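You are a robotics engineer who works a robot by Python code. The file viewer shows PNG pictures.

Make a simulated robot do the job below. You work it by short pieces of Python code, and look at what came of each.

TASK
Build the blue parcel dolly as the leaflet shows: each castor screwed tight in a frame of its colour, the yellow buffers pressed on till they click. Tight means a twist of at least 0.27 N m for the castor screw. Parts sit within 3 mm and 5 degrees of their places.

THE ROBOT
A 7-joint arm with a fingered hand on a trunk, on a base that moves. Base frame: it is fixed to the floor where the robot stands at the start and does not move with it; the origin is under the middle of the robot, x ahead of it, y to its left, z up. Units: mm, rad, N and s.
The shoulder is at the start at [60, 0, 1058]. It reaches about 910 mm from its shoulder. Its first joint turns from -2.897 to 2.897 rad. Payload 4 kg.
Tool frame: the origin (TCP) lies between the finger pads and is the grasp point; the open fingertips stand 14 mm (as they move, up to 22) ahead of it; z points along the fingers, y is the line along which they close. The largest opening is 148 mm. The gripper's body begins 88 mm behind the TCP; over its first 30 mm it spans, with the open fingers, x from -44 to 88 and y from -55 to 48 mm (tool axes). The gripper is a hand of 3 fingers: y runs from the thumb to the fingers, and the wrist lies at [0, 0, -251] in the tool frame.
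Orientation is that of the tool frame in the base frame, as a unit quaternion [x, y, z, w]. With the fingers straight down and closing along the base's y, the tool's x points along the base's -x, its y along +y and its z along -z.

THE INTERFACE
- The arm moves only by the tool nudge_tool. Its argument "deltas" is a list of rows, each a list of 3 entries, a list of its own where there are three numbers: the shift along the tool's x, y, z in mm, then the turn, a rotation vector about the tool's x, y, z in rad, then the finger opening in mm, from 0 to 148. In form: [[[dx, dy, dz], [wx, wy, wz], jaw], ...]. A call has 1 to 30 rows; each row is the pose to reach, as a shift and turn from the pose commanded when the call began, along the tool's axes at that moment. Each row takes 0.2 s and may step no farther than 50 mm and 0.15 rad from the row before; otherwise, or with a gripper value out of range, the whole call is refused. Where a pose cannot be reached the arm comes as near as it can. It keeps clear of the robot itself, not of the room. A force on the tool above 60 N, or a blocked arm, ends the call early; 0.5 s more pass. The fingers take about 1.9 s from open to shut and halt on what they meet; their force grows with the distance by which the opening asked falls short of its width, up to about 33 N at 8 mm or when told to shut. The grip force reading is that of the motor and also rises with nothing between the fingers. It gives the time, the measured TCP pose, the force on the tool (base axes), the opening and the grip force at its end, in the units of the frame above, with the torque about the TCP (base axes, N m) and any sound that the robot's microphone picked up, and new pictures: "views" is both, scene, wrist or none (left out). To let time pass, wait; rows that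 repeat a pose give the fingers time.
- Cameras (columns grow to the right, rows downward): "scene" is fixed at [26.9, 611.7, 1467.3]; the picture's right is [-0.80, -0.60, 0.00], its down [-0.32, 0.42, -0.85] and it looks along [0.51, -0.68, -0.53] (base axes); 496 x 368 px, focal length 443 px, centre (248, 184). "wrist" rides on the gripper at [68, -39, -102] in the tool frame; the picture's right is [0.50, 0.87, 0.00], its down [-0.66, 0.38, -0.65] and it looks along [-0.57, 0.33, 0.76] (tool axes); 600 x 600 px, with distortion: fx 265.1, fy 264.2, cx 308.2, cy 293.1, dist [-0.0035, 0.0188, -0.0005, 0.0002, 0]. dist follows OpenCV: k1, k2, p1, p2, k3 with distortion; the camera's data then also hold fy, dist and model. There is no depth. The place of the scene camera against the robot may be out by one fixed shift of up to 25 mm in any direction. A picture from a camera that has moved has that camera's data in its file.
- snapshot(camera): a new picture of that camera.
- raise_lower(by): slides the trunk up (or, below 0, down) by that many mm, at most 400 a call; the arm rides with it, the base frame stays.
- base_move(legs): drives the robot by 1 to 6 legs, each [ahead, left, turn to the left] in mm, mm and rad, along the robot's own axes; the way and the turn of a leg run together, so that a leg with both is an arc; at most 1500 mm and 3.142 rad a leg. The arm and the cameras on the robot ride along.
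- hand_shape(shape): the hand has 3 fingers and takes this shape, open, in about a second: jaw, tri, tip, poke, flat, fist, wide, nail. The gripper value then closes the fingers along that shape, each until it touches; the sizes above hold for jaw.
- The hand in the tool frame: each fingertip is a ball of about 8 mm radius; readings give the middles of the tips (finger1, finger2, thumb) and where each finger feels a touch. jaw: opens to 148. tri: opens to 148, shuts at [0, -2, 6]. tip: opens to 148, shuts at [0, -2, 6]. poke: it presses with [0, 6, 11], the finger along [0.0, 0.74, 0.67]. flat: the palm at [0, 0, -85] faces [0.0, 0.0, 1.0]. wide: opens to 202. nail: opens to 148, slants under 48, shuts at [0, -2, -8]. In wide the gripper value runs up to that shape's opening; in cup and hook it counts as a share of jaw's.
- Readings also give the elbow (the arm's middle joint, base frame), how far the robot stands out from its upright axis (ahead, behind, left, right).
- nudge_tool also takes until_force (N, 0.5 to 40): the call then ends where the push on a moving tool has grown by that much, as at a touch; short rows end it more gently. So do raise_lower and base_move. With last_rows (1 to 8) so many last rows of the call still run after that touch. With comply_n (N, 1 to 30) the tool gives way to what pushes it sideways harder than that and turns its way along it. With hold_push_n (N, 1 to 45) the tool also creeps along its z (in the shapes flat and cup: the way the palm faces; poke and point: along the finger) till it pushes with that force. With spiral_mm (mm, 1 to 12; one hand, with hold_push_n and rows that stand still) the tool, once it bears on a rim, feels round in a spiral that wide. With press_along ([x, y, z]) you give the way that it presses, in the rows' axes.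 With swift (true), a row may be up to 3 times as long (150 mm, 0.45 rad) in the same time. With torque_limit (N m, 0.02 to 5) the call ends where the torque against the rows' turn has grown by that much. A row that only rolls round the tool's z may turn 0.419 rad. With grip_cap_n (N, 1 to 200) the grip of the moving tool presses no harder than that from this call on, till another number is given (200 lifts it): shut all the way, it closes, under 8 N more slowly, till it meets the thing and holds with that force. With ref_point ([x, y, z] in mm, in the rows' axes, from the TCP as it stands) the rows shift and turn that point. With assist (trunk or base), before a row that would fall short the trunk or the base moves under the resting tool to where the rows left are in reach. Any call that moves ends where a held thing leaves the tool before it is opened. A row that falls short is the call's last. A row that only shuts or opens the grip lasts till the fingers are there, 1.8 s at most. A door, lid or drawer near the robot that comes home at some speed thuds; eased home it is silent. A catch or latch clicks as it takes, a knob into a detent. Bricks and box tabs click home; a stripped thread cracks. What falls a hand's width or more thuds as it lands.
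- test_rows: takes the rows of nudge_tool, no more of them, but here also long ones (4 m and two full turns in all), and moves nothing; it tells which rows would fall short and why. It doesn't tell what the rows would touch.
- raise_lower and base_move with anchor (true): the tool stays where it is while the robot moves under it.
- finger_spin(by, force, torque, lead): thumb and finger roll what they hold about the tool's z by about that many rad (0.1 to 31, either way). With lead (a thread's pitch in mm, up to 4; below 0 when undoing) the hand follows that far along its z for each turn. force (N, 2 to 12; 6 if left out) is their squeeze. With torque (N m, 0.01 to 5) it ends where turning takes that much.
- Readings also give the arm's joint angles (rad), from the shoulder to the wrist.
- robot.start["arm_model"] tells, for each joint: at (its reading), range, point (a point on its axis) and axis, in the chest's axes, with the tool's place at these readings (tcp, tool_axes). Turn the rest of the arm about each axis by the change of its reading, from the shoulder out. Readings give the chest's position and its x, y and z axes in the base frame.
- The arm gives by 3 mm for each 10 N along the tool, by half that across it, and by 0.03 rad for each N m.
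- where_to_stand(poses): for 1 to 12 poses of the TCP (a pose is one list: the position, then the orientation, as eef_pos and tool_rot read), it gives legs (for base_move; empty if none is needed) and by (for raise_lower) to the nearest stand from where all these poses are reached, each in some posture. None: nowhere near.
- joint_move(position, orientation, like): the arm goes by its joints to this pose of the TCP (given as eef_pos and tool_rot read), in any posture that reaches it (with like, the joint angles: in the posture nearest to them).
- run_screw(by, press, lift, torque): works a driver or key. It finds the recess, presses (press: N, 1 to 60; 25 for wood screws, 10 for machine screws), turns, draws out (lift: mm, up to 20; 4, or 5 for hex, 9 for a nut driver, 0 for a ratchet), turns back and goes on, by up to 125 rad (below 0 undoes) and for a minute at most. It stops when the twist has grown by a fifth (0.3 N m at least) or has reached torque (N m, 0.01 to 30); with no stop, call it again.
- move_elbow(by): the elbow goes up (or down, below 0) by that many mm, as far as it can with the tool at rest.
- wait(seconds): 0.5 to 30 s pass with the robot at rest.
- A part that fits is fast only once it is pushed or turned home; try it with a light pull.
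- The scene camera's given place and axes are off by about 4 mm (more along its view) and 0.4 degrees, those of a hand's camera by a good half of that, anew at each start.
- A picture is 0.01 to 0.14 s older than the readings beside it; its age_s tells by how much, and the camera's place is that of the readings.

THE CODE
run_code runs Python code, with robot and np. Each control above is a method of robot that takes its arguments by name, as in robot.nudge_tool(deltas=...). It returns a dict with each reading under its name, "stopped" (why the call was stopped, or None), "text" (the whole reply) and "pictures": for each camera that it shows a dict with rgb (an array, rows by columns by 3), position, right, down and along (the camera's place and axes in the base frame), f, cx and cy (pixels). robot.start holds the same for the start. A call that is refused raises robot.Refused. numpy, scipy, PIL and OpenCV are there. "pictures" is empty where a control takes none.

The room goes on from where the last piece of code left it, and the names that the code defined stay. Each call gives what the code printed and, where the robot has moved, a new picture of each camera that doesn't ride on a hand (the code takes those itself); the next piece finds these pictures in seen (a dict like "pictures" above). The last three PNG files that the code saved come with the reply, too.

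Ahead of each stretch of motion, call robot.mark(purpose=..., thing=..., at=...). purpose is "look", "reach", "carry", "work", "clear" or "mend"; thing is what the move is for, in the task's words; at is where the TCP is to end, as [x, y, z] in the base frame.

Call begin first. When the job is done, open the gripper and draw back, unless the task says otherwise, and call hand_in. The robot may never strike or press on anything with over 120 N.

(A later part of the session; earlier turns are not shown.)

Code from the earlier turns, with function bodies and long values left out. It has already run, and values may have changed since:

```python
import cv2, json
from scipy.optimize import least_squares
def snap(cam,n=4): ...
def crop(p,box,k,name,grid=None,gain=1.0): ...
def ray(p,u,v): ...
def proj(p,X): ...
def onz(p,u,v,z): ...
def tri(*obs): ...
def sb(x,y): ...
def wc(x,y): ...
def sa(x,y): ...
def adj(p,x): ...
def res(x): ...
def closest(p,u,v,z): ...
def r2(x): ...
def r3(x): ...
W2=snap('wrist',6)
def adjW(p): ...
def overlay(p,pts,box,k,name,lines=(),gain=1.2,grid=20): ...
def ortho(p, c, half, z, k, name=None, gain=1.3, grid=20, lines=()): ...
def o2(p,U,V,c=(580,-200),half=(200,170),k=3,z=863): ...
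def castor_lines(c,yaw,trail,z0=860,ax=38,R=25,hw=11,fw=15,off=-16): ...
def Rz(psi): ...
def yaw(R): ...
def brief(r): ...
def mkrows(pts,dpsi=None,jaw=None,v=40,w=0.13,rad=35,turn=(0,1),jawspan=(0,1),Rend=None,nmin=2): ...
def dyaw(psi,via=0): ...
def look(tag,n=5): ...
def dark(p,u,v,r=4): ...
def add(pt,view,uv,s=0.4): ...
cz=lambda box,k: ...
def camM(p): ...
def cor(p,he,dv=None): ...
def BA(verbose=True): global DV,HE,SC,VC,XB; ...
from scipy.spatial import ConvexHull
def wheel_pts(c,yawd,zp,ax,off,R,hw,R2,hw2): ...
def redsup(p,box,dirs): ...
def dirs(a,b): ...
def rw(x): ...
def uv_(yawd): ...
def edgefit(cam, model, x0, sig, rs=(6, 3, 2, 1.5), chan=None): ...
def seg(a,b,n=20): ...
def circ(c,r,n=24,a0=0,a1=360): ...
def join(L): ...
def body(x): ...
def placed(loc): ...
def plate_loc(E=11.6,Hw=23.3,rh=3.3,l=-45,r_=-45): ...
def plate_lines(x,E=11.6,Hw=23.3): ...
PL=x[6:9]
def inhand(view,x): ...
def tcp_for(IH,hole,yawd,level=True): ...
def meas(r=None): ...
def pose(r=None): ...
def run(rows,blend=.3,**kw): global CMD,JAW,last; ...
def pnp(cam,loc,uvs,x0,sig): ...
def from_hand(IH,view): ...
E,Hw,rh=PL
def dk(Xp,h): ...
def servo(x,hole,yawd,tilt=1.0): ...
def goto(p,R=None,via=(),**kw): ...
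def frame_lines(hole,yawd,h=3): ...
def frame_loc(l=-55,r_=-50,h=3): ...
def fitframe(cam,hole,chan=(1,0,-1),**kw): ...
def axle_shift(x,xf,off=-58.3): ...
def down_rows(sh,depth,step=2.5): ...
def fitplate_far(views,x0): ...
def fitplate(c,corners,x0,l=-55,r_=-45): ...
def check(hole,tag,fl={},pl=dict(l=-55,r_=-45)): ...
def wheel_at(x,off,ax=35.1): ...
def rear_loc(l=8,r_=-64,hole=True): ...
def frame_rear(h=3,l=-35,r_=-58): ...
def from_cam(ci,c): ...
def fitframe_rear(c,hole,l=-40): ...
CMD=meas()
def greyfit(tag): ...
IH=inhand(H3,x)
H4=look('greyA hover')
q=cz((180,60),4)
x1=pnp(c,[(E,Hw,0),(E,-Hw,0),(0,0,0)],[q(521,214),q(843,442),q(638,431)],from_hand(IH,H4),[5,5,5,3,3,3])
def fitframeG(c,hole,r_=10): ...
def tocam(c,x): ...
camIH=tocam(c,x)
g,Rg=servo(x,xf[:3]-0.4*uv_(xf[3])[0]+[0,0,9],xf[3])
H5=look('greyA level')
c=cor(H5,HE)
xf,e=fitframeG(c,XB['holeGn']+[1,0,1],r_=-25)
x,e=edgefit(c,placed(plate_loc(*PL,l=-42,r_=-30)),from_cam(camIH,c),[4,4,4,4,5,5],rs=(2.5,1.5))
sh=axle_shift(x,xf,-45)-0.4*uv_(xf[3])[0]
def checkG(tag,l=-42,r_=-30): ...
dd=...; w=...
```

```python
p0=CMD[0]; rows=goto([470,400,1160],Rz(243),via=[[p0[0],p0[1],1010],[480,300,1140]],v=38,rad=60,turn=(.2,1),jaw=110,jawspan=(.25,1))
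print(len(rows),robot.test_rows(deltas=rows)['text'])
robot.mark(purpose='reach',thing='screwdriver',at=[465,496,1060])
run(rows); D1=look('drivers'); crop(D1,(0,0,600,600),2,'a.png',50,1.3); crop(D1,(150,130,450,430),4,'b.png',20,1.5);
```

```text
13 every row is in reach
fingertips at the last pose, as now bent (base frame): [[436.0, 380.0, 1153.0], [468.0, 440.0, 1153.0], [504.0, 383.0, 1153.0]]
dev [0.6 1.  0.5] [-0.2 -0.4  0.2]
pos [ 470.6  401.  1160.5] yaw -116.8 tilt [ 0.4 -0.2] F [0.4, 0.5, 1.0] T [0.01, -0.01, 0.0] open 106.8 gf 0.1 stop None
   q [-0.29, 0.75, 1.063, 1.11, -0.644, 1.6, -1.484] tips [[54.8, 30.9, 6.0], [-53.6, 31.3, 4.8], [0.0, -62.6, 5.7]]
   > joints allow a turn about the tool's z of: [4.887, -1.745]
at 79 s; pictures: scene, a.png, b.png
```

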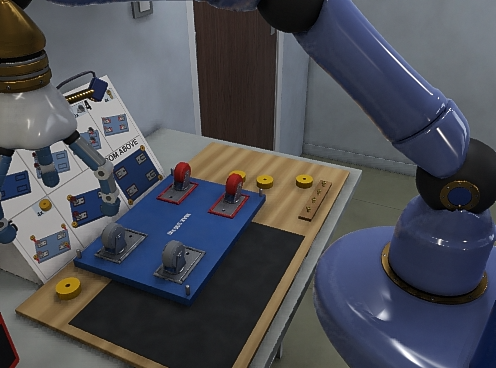

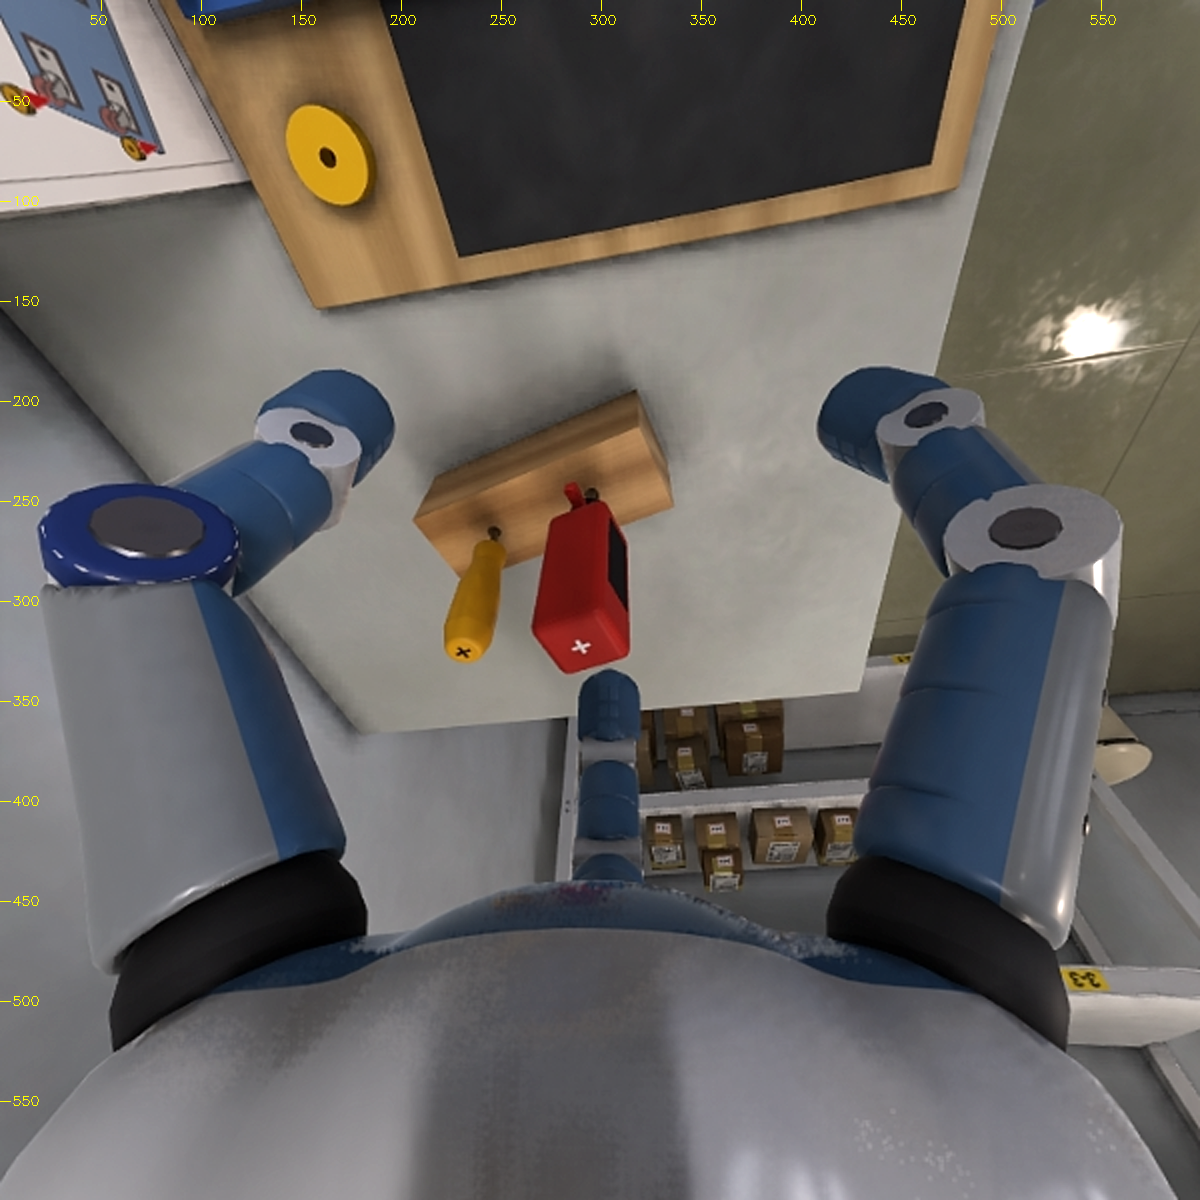

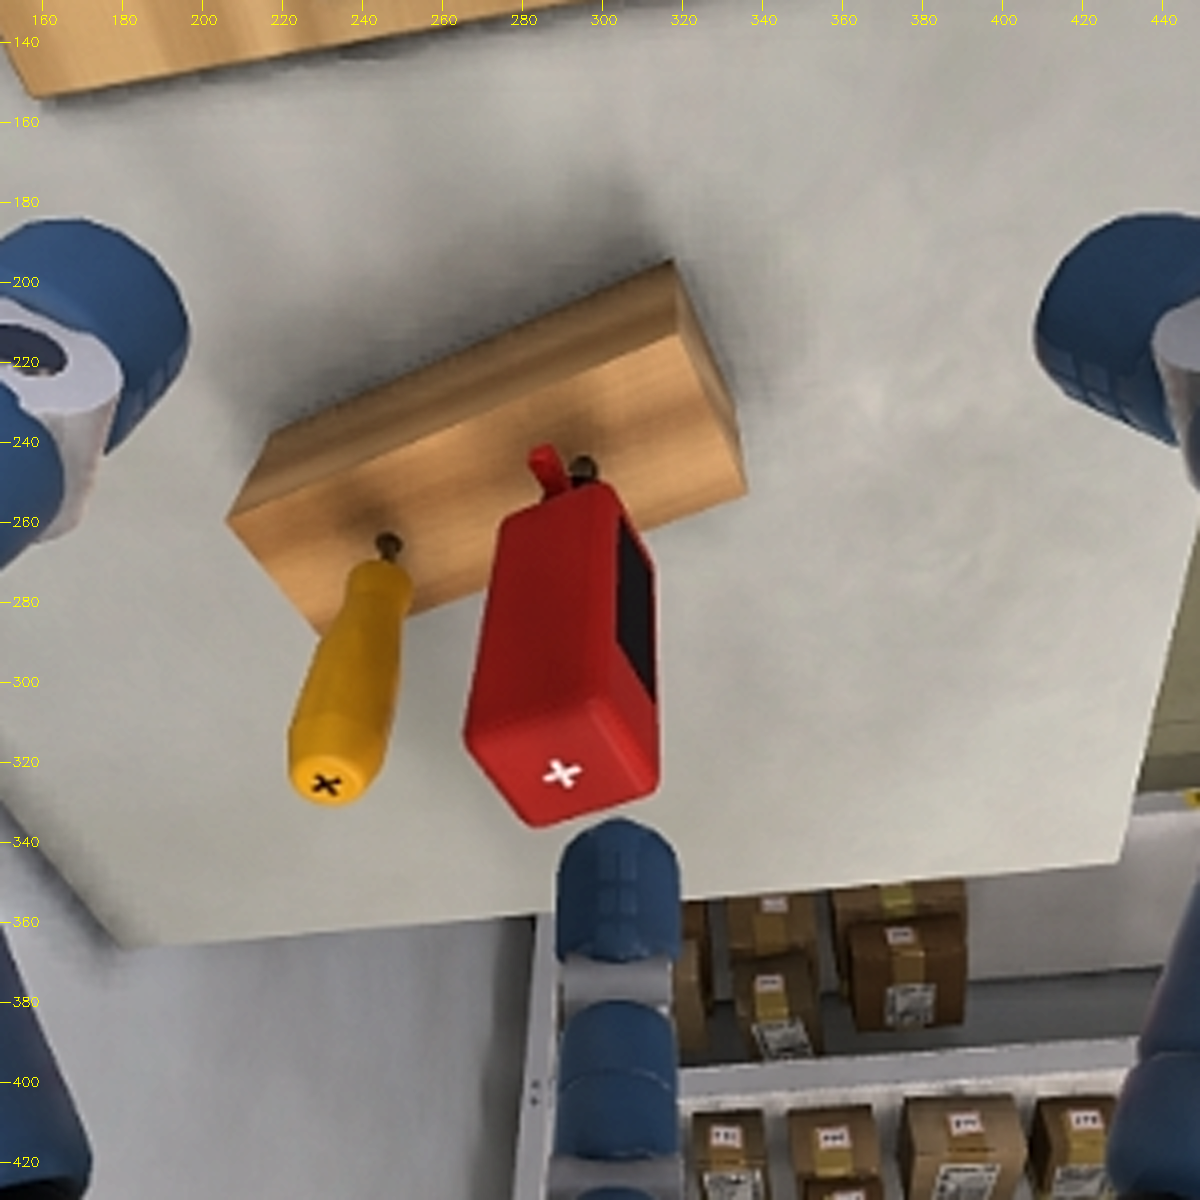

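```python
D1b=look('drivers',10); crop(D1b,(255,225,335,345),11,'a.png',10,1.6); cD=cor(D1b,HE)
z4=cz((150,130),4); w88=cz((500,380),8)
print('cross',tri((cD,*z4(561,774)),(VC['W0'],*w88(520,703))))
print('yellow',tri((cD,*z4(326,785)),(VC['W0'],*w88(272,668))))
print('hole y',tri((cD,*z4(388,545)),(cor(H4,HE),39,435.5)))
print('block corner',tri((cD,*z4(673,259)),(cor(H4,HE),193.5,378.5)),onz(cD,*z4(673,259),848),onz(cD,*z4(270,435),848))
crop(H4,(0,340,210,560),6,'b.png',20,1.5); crop(W2,(520,380,600,460),10,'c.png',20,1.5);
```

```text
cross (array([ 479.7,  525.8, 1074.1]), [0.1, 0.1])
yellow (array([ 550.9,  569.2, 1043.8]), [2.0, 2.0])
hole y (array([556.8, 567.9, 917. ]), [0.6, 0.6])
block corner (array([449.7, 474. , 848. ]), [0.6, 0.6]) [449.2 473.8 848. ] [619.1 561.  848. ]
at 79 s; pictures: a.png, b.png, c.png
```

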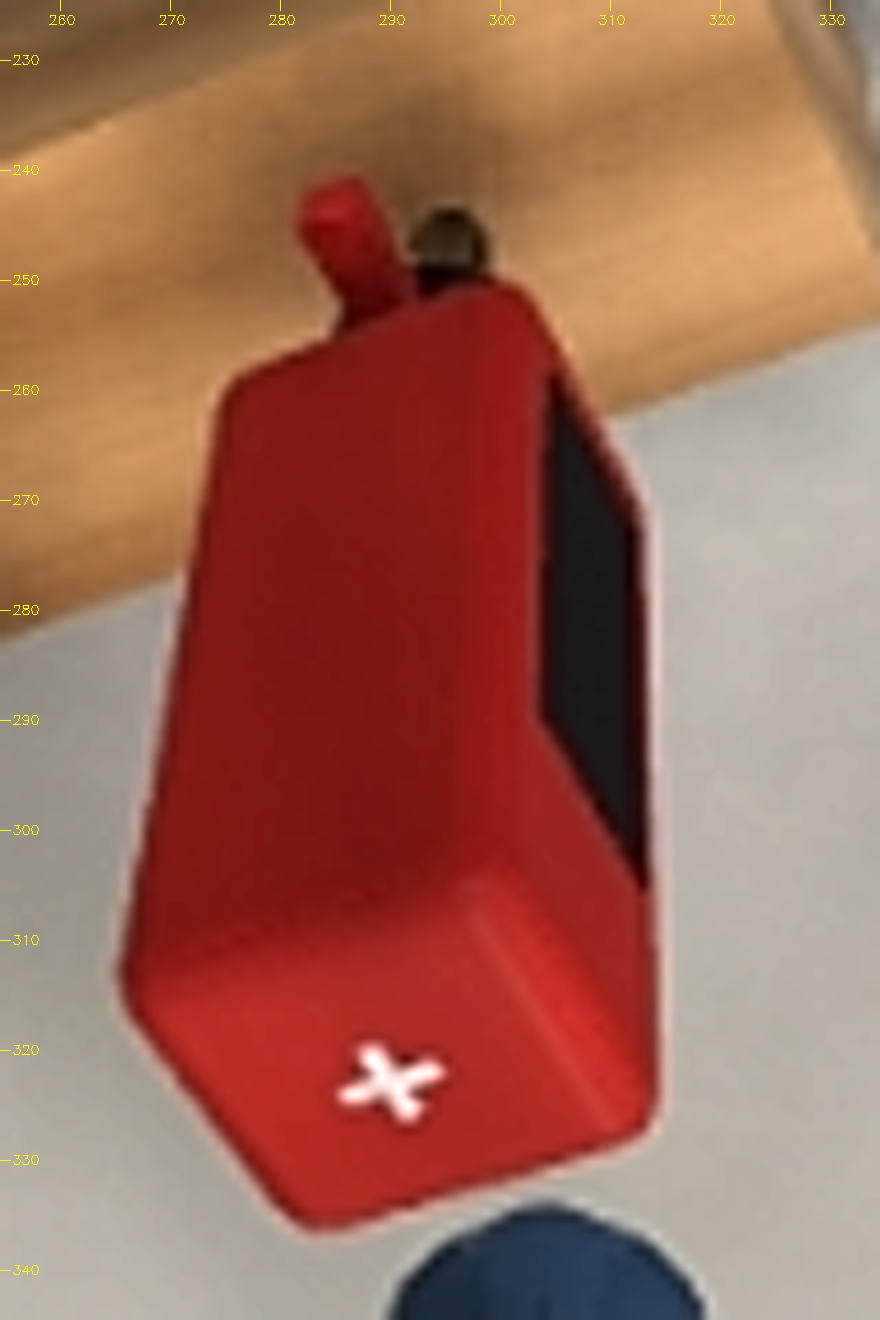

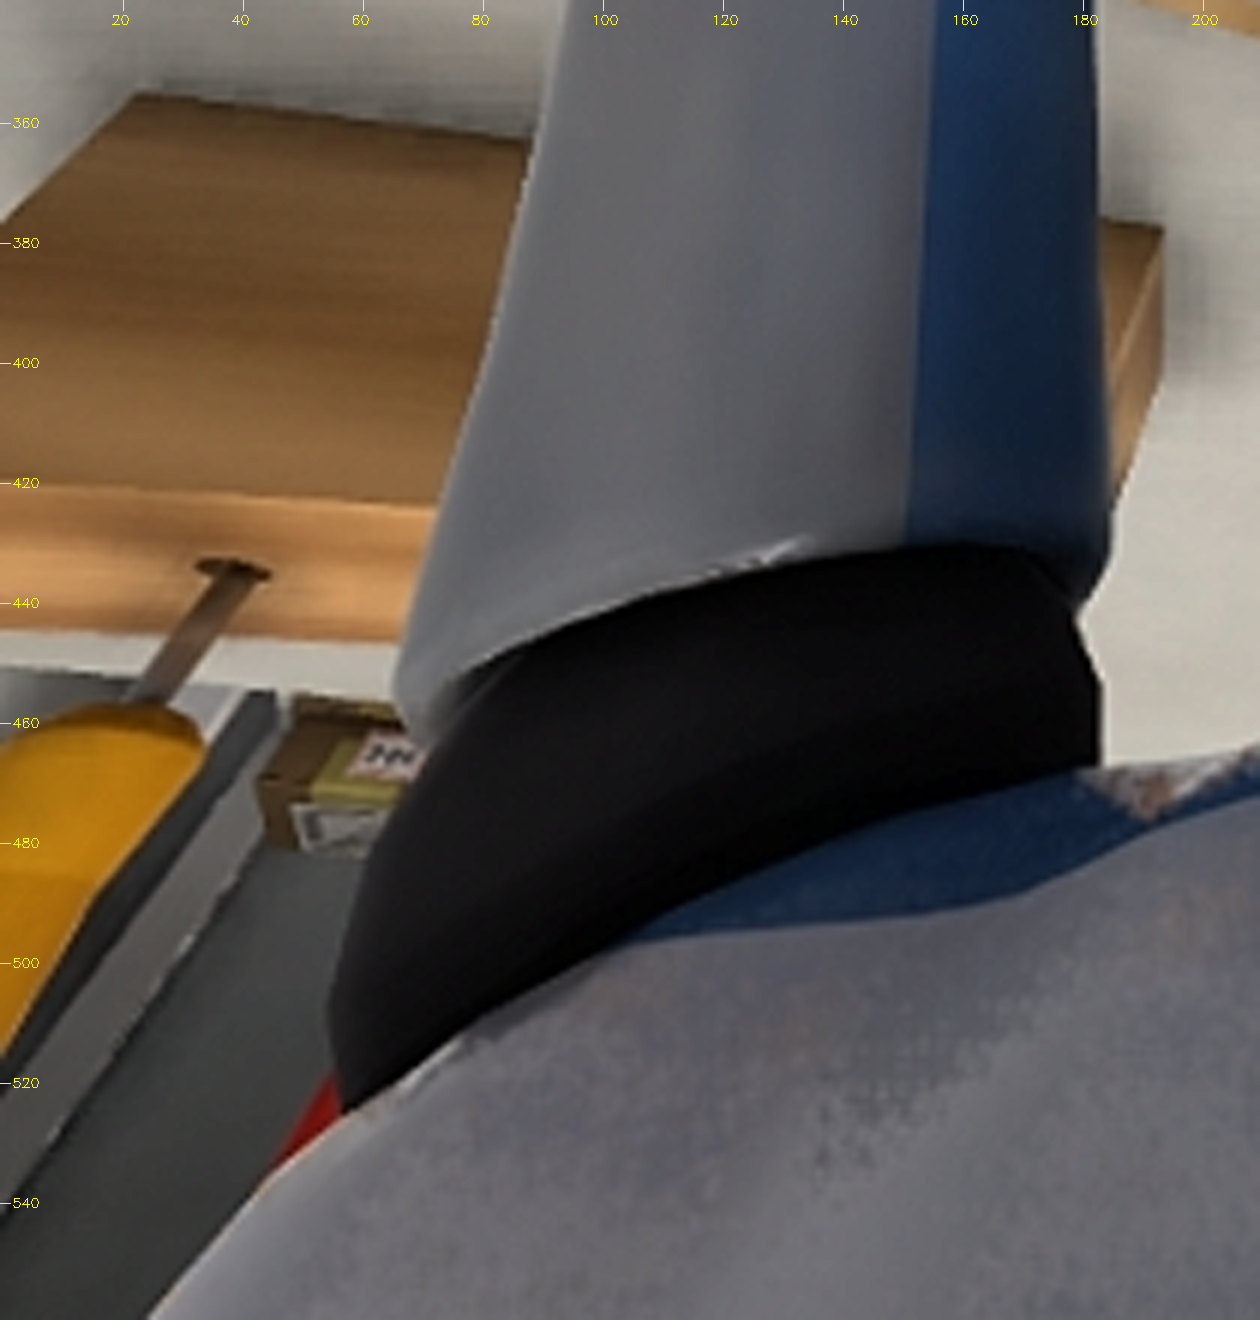

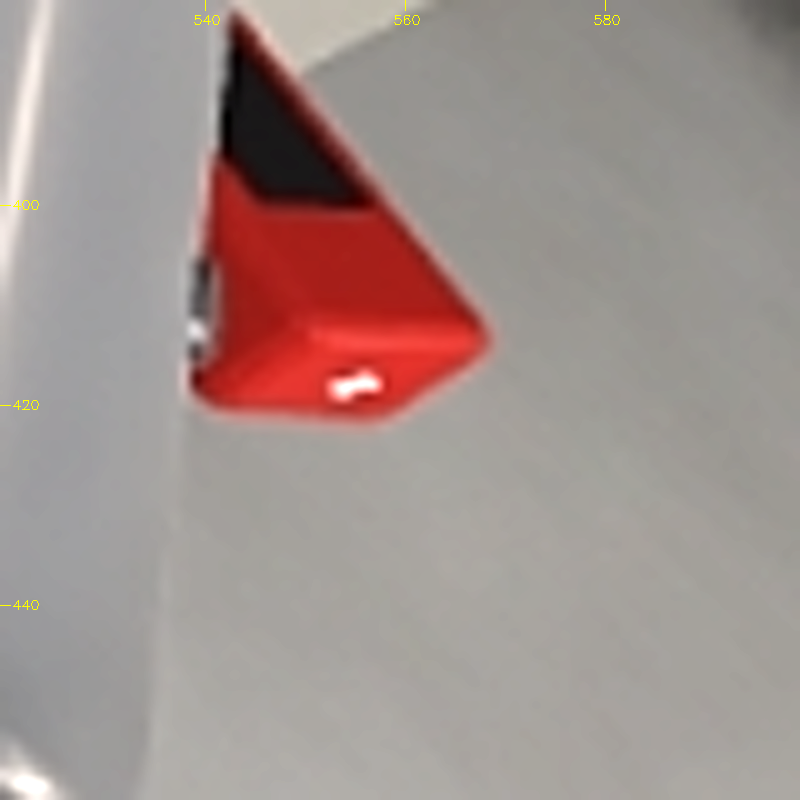

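```python
def box_lines(x,a,b,z0,z1):
    o,R=body(x); Cn=[(a,b),(a,-b),(-a,-b),(-a,b),(a,b)]
    return [o+np.array([(p,q,z) for p,q in Cn])@R.T for z in (z0,z1)]+[o+np.array([(p,q,z0),(p,q,z1)])@R.T for p,q in Cn[:4]]
def rbox(x,a,b,L,rr):
    o,R=body(x); sp=np.array([[np.cos(t)*np.cos(f),np.sin(t)*np.cos(f),np.sin(f)] for t in np.radians(np.arange(0,360,15)) for f in np.radians(np.arange(-90,91,15))])*rr
    return o+np.vstack([sp+[sa_*(a-rr),sb_*(b-rr),z] for sa_ in(1,-1) for sb_ in(1,-1) for z in(-rr,-L+rr)])@R.T
def redsup2(p,box,dirs):
    x0,y0,x1,y1=box; im=cv2.resize(p['rgb'][y0:y1,x0:x1],None,fx=6,fy=6,interpolation=cv2.INTER_CUBIC).astype(float)
    m=((im[...,0]>2.0*im[...,1])&(im[...,0]>45)).astype(np.uint8); m=cv2.morphologyEx(m,cv2.MORPH_OPEN,np.ones((3,3)))
    ys,xs=np.nonzero(m); q=np.stack([x0+(xs+.5)/6-.5,y0+(ys+.5)/6-.5],1); return (q@dirs.T).max(0)
dat=[(cD,(255,249,330,345),np.vstack([dirs(-60,200)])),(VC['W0'],(530,405,590,480),dirs(-30,130)),(VC['W2'],(530,385,590,440),dirs(-30,110)),(VC['S0'],(0,300,30,368),dirs(-20,20))]
sp=[redsup2(*d) for d in dat]
def rb(x):
    Pp=rbox(x[:6],*x[6:]); r=[(proj(c_,Pp)@d.T).max(0)-s for (c_,b_,d),s in zip(dat,sp)]
    r+=[(proj(cD,x[:3])[0]-z4(561,774))*3,(proj(VC['W0'],x[:3])[0]-w88(520,703))*2,x[4:6]/1.5]
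    return np.concatenate(r)
f=least_squares(rb,[479.7,525.8,1074,27,0,0,18,21,110,4]); print(f.x,np.std(f.fun)); DR=f.x
o,R=body(DR); print('hole',onz(cD,*cz((255,225),11)(449,245),917),'axis at 917',o+R[:,2]*(917-o[2])/R[2,2])
def onplane(p,u,v,P0,nn): oo,d=ray(p,u,v); return oo+d*((np.array(P0)-oo)@nn)/(d@nn)
k11=cz((255,225),11)
for nm,q_ in [('pad bottom',(552,372)),('pad top',(542,718))]: print(nm,R.T@(onplane(cD,*k11(*q_),o-R[:,0]*DR[6],R[:,0])-o))
print('bar end',R.T@(onplane(cD,*k11(330,205),o,R[:,0])-o))
overlay(cD,[],(255,225,335,345),9,'a.png',box_lines(DR,DR[6],DR[7],0,-DR[8]),gain=1.6)
# finger 2 joints from the first scene picture
nn=np.array([-np.sin(np.radians(30)),np.cos(np.radians(30)),0]); T0=np.array([259.7,-220.4,1159.])
for nm,uvp in [('base',(397.5,44)),('knuckle',(378,66)),('distal',(369.5,82)),('tip',(365.7,91)),('palm',(420,48))]:
    Xp=onplane(VC['S0'],*uvp,T0,nn)-T0; print(nm,np.hypot(*Xp[:2]),-Xp[2])
```

```text
[ 479.6  525.4 1074.4   26.6    0.8   -0.2   20.6   20.8  108.1    6.5] 0.19991475127232095
hole [480.1 528.6 917. ] axis at 917 [480.2 527.5 917. ]
pad bottom [-20.6 -10.6 -95.8]
pad top [-20.6 -11.8 -31.3]
bar end [   0.   -29.8 -117.8]
base 39.19028643606519 -86.865542066334
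knuckle 67.49130121112485 -45.50834688998748
distal 78.61646492341161 -14.205571294181937
tip 83.23841774472481 3.922299026415203
palm 1.5092383649207461 -80.9300778466827
at 79 s; pictures: a.png
```

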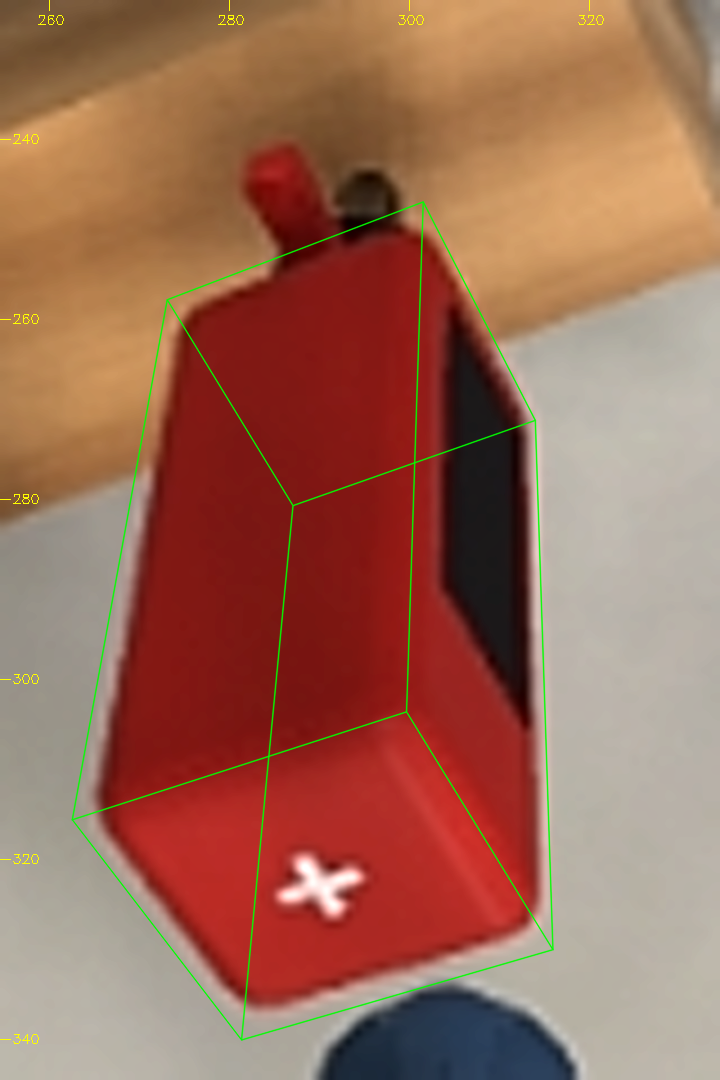

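```python
robot.mark(purpose='reach',thing='electric screwdriver',at=[482,527,990])
last=robot.base_move(legs=[[-15.5,68,0]]); brief(last); print(last['robot x, y, heading']); CMD=meas()
PSI=116.6; gD=np.array([479.8,526.2,989.])+3.3*Rz(PSI)[:,1]; print(gD)
rows=goto(gD+[0,0,112],Rz(PSI),via=[gD+[0,0,150]],v=30,w=.147,jaw=76,rad=30,turn=(0,.95))
print(len(rows),robot.test_rows(deltas=rows)['text'])
```

```text
pos [ 454.5  469.  1158.7] yaw -116.8 tilt [ 0.3 -0.2] F [0.0, -0.1, 0.1] T [0.0, -0.02, -0.02] open 106.8 gf 0.1 stop None
   q [-0.291, 0.75, 1.065, 1.108, -0.644, 1.6, -1.484] tips [[54.8, 30.9, 6.0], [-53.6, 31.3, 4.8], [0.0, -62.6, 5.7]]
[31.1, 82.4, -0.002]
[482.8 527.7 989. ]
19 every row is in reach
fingertips at the last pose, as now bent (base frame): [[487.0, 592.0, 1096.0], [535.0, 494.0, 1096.0], [427.0, 500.0, 1096.0]]
at 81 s; pictures: scene
```

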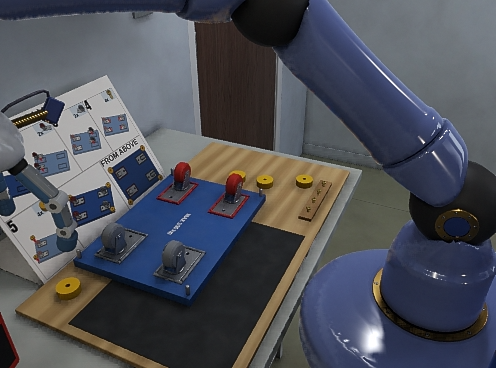

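```python
D2=look('drivers after base')
run(rows); D3=look('driver pre'); c=cor(D3,HE)
overlay(c,[DR[:3]],(150,60,470,380),4,'a.png',box_lines(DR,DR[6],DR[7],0,-DR[8]),gain=1.5)
overlay(cor(D2,HE),[DR[:3]],(130,100,400,370),4,'b.png',box_lines(DR,DR[6],DR[7],0,-DR[8]),gain=1.5)
```

```text
dev [ 1.1  0.8 -0.4] [-0.1  0.1  0.2]
pos [ 483.9  528.5 1100.6] yaw 116.8 tilt [-0.1 -0.1] F [-0.2, -0.2, 0.7] T [0.01, -0.01, 0.03] open 76.3 gf 0.0 stop None
   q [-0.613, 0.885, 0.616, 0.812, -0.463, 1.55, 0.576] tips [[40.0, 22.7, 6.6], [-40.2, 23.9, 6.3], [-0.7, -46.1, 6.6]]
   > joints allow a turn about the tool's z of: [2.618, -3.665]
at 85 s; pictures: scene, a.png, b.png
```

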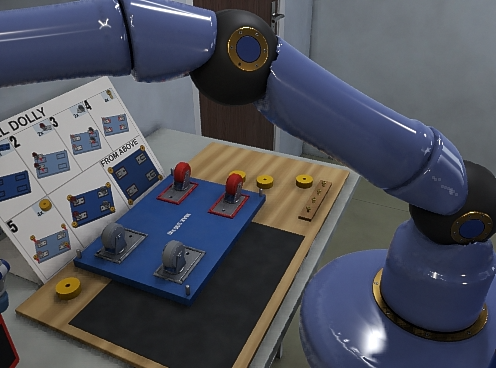

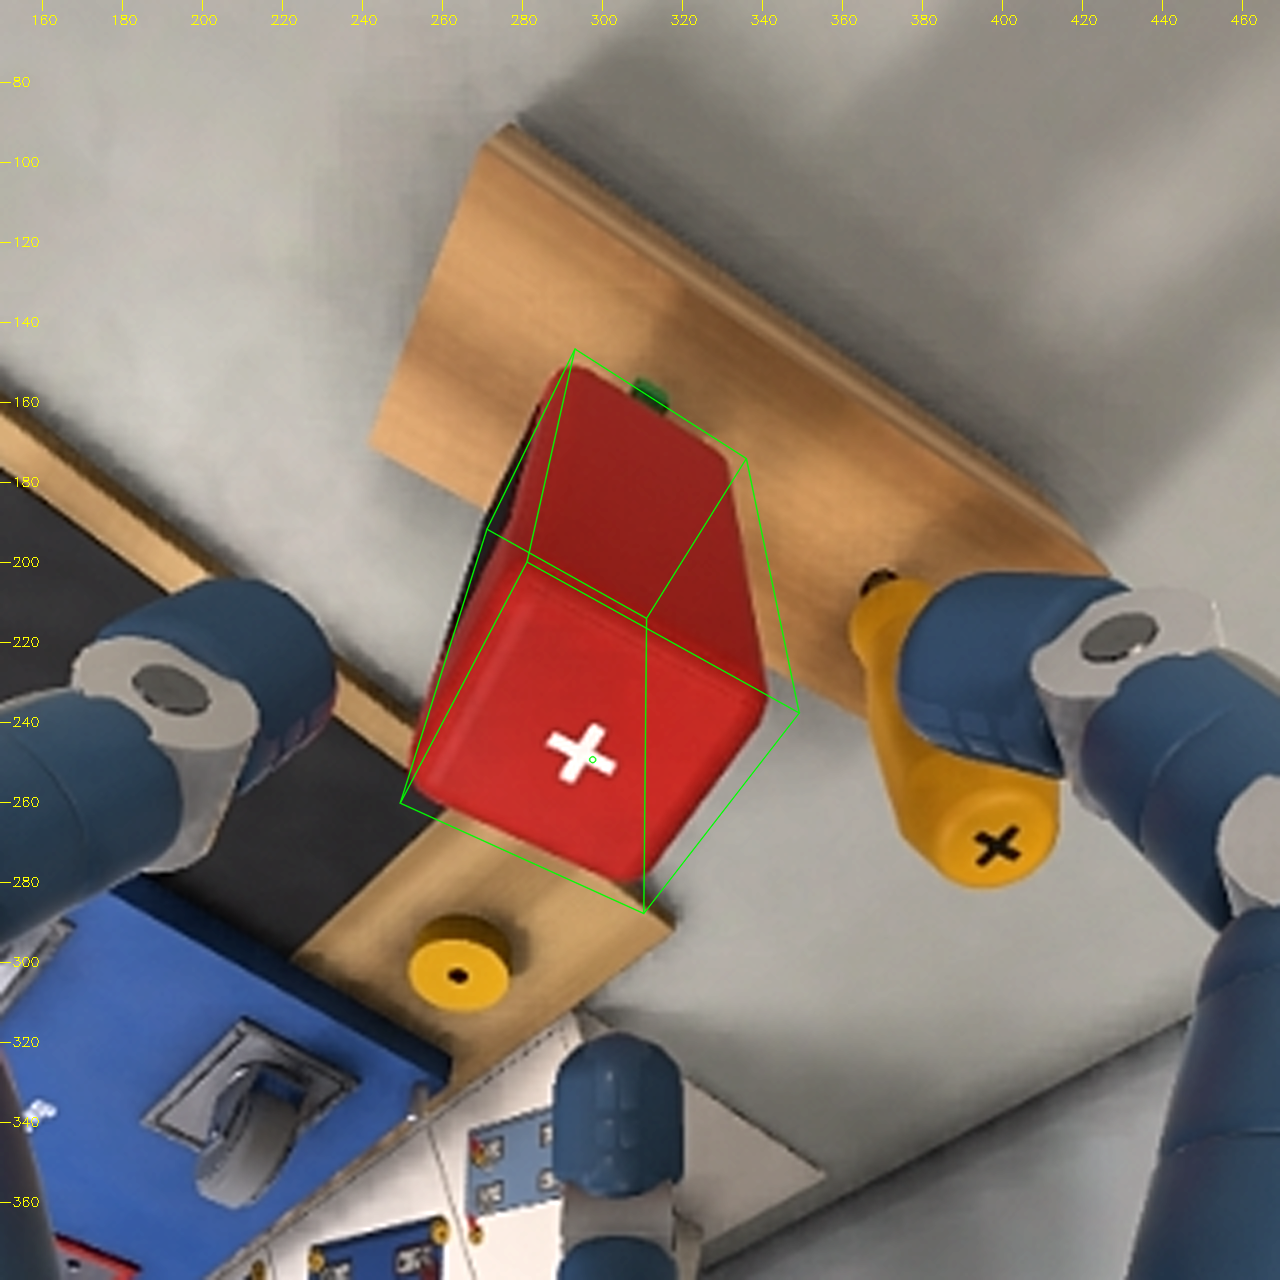

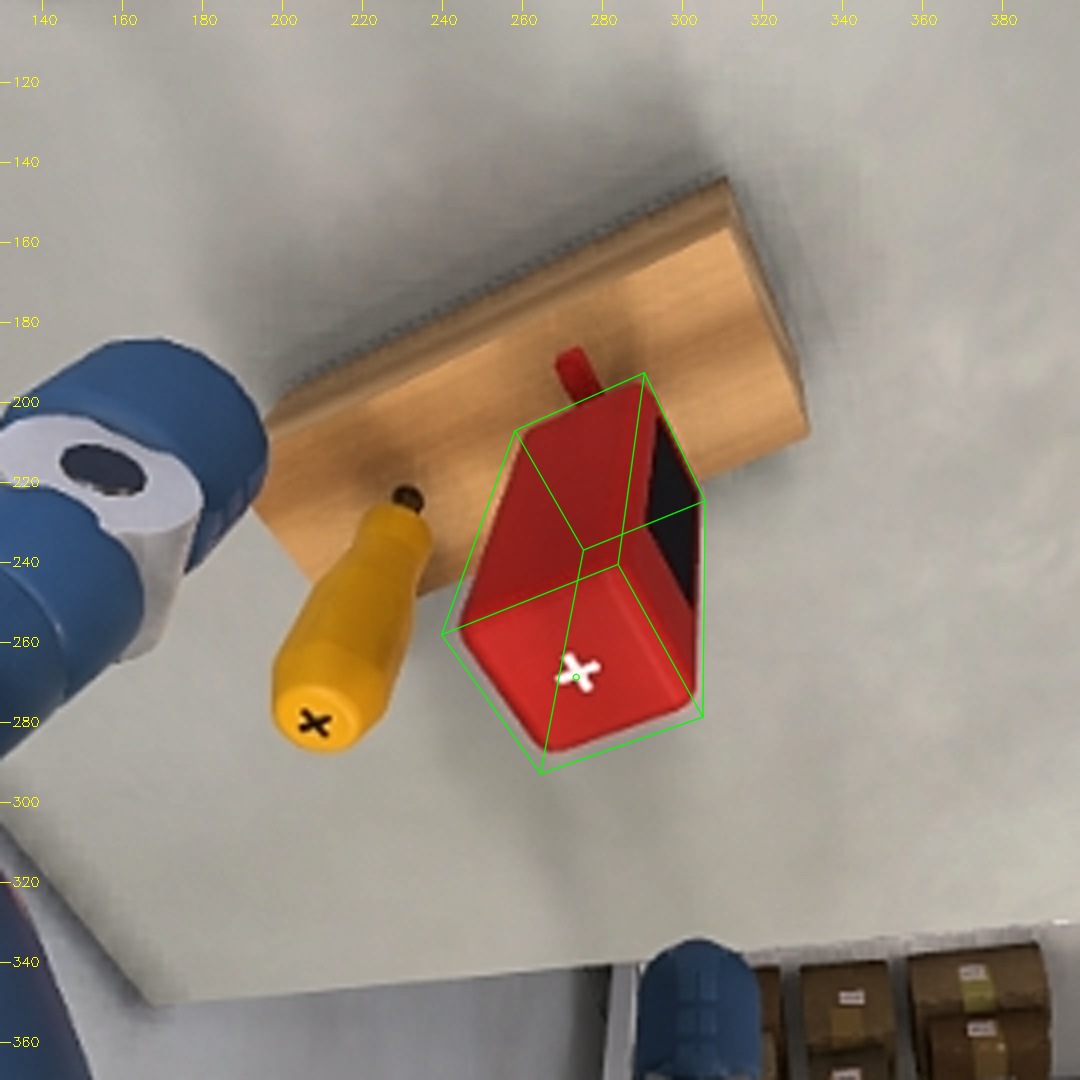

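```python
def bright(p,u,v,r):
    q=dict(p); q['rgb']=np.repeat(255-p['rgb'][...,1:2],3,2); return dark(q,u,v,r)
cD3=cor(D3,HE); cD2=cor(D2,HE)
u3=bright(D3,294.8,247.8,13); u2=bright(D2,273.7,267.6,9); u1=bright(D1b,289.8,323,8)
Xc,e=tri((cD3,*u3),(cD2,*u2),(cD,*u1)); print(Xc,e,onz(cD3,*u3,Xc[2]))
dat=[(cD3,(245,145,350,290),dirs(-90,260))]; sp=[redsup2(*d) for d in dat]
def rb(x):
    Pp=rbox(x[:6],*x[6:]); r=[(proj(c_,Pp)@d.T).max(0)-s for (c_,b_,d),s in zip(dat,sp)]
    r+=[(proj(cD3,x[:3])[0]-u3)*3,[(x[2]-Xc[2])*2],x[4:6]/1.0,(x[6:]-[20.5,20.5,108,6.5])/[.5,.5,2,1]]
    return np.concatenate(r)
f=least_squares(rb,DR); print(f.x,np.std(f.fun)); DR3=f.x
```

```text
[ 479.   524.7 1074.1] [0.9, 0.4, 0.8] [ 478.1  524.6 1074.1]
[ 478.   524.6 1074.2   27.5    0.4   -0.5   20.6   20.8  108.1    5.5] 0.2771514900903017
at 85 s; pictures: none, as the robot has not moved
```

```python
PSI=117.3; gD=np.array([478.5,525.2,989.])+3.3*Rz(PSI)[:,1]
run(goto(gD+[0,0,12],Rz(PSI),via=[gD+[0,0,85]],v=22,jaw=72,rad=15))
D4=look('driver around'); crop(D4,(100,100,500,500),3,'a.png',20,1.5);
```

```text
dev [2.  1.2 1.3] [ 0.1 -0.3  0. ]
pos [ 483.4  527.9 1002.3] yaw 117.3 tilt [0.3 0.1] F [-0.3, -1.0, -0.8] T [-0.01, 0.01, -0.01] open 73.4 gf 0.1 stop None
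   q [-0.574, 0.923, 0.578, 1.061, -0.476, 1.274, 0.618] tips [[38.2, 22.3, 6.2], [-38.3, 21.9, 5.9], [0.9, -44.4, 6.0]]
   > joints allow a turn about the tool's z of: [2.618, -3.84]
at 87 s; pictures: scene, a.png
```

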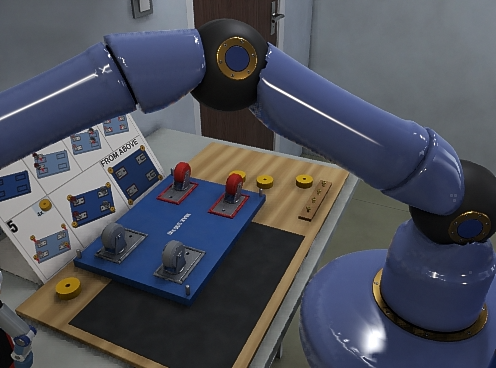

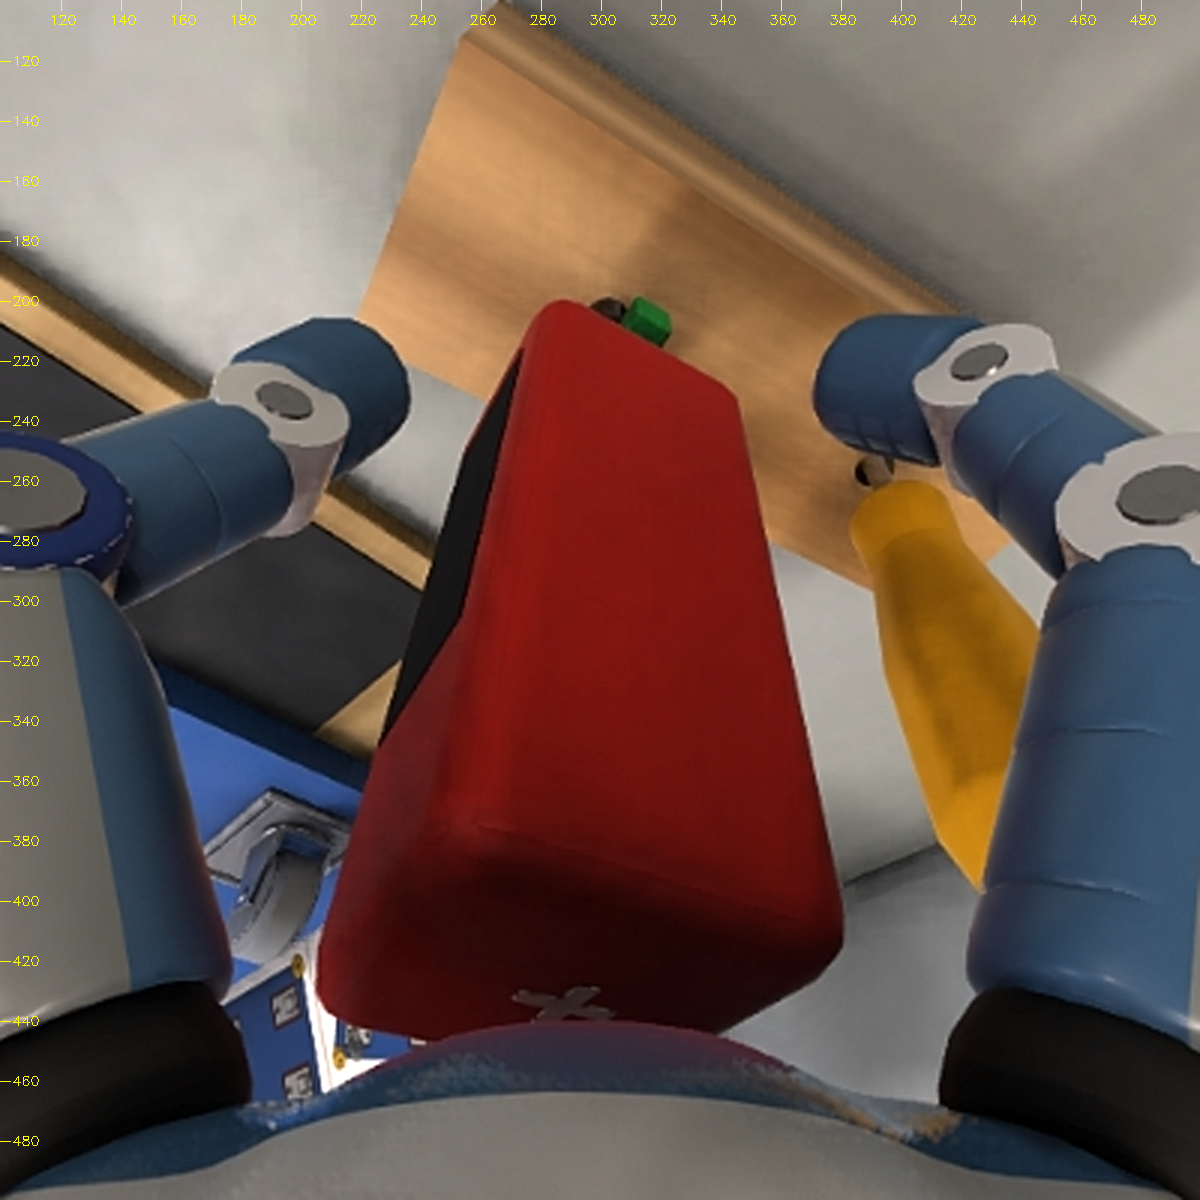

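```python
c=cor(D4,HE); z3=cz((100,100),3); p,R=meas()
dat=[(c,(200,195,390,445),np.vstack([dirs(-120,-100),dirs(-40,20),dirs(170,220)]))]; sp=[redsup2(*d) for d in dat]
def rb(x):
    Pp=rbox(x[:6],*DR3[6:]); r=[(proj(c_,Pp)@d.T).max(0)-s for (c_,b_,d),s in zip(dat,sp)]
    r+=[(proj(c,x[:3])[0]-z3(562,1002)),[(x[2]-1074.2)],x[4:6]/1.0]
    return np.concatenate(r)
f=least_squares(rb,DR3[:6],loss='soft_l1'); o,Rb=body(f.x); print(f.x,np.std(f.fun),'top in tool',R.T@(o-p),'grip level',R.T@(o-90*Rb[:,2]-p))
t_=R.T@(o-60*Rb[:,2]-p); sh=R@np.array([t_[0],t_[1]+3.3,0]); print(sh)
run(down_rows(sh,20,2.5),until_force=3)
D5=look('driver palm'); crop(D5,(100,100,500,500),3,'a.png',20,1.5);
```

```text
[ 478.9  524.1 1072.5   30.2    0.9   -0.6] 1.5411125289757897 top in tool [ -1.4  -5.3 -70.3] grip level [-0.5 -4.2 19.7]
[-0.8 -1.3 -0. ]
pos [480.3 527.2 987.5] yaw 117.3 tilt [0.3 0.1] F [0.3, -0.6, 1.2] T [0.0, 0.02, 0.0] open 73.4 gf 0.1 stop stopped in row 8: the force on the tool changed by as much as was asked; the commanded pose now lies on the row's line, as far along as the tool got
   q [-0.572, 0.932, 0.571, 1.093, -0.48, 1.234, 0.627] tips [[38.2, 22.3, 6.2], [-38.3, 21.9, 5.9], [0.9, -44.4, 6.0]]
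   > joints allow a turn about the tool's z of: [2.793, -3.84]
   > stopped in row 8: the force on the tool changed by as much as was asked; the commanded pose now lies on the row's line, as far along as the tool got
at 89 s; pictures: scene, a.png
```

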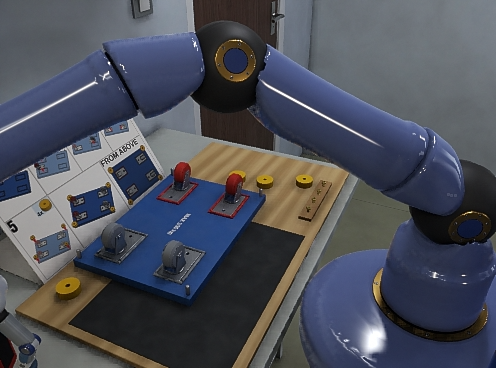

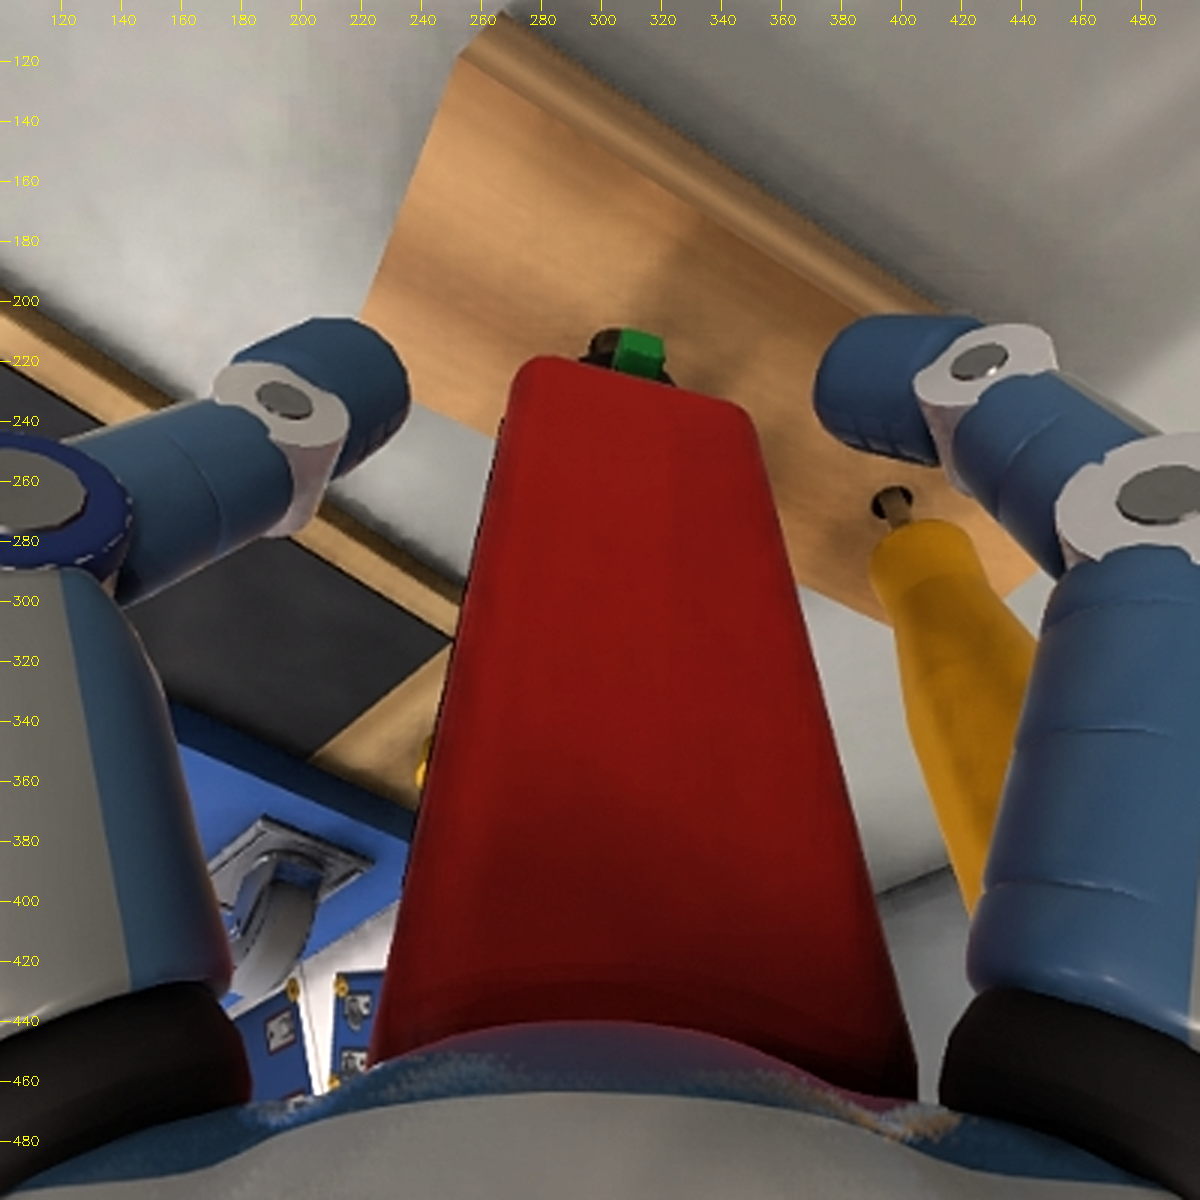

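```python
D5=look('driver palm'); c=cor(D5,HE); p,R=meas()
def redcontour(p,box,step=6):
    x0,y0,x1,y1=box; im=cv2.resize(p['rgb'][y0:y1,x0:x1],None,fx=4,fy=4,interpolation=cv2.INTER_CUBIC).astype(float)
    m=((im[...,0]>2.3*im[...,1])&(im[...,0]>30)).astype(np.uint8); m=cv2.morphologyEx(m,cv2.MORPH_OPEN,np.ones((5,5)))
    cs=max(cv2.findContours(m,cv2.RETR_EXTERNAL,cv2.CHAIN_APPROX_NONE)[0],key=len)[::step,0].astype(float)
    q=np.stack([x0+(cs[:,0]+.5)/4-.5,y0+(cs[:,1]+.5)/4-.5],1); return q[(q[:,1]<y1-2)&(q[:,0]>x0+1)&(q[:,0]<x1-2)]
def hulldist(Pq,q):
    h=ConvexHull(Pq).equations; return (q@h[:,:2].T+h[:,2]).max(1)
def fitdriver(c,q,x0,sig):
    x0=np.array(x0,float)
    f=least_squares(lambda x:np.r_[hulldist(proj(c,rbox(x,*DR3[6:])),q)/1.0,(x-x0)/sig],x0,loss='soft_l1',diff_step=None,x_scale=sig); return f.x,np.median(abs(f.fun[:len(q)]))
q=redcontour(D5,(200,195,420,420),12)
x,e=fitdriver(c,q,[478.5,524.5,1073.5,43,0,0],[2,2,1,10,1,1]); print(x,e); o,Rb=body(x); print(R.T@(o-p),R.T@(o-90*Rb[:,2]-p)); xD5=x
overlay(c,[],(200,180,420,480),4,'a.png',box_lines(x,20.6,20.8,0,-108),gain=1.5)
```

```text
[ 481.   526.5 1075.5   41.6    0.    -0. ] 0.2515168592360624
[ -1.1   0.8 -88. ] [-1.   0.3  2. ]
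at 89 s; pictures: a.png
```

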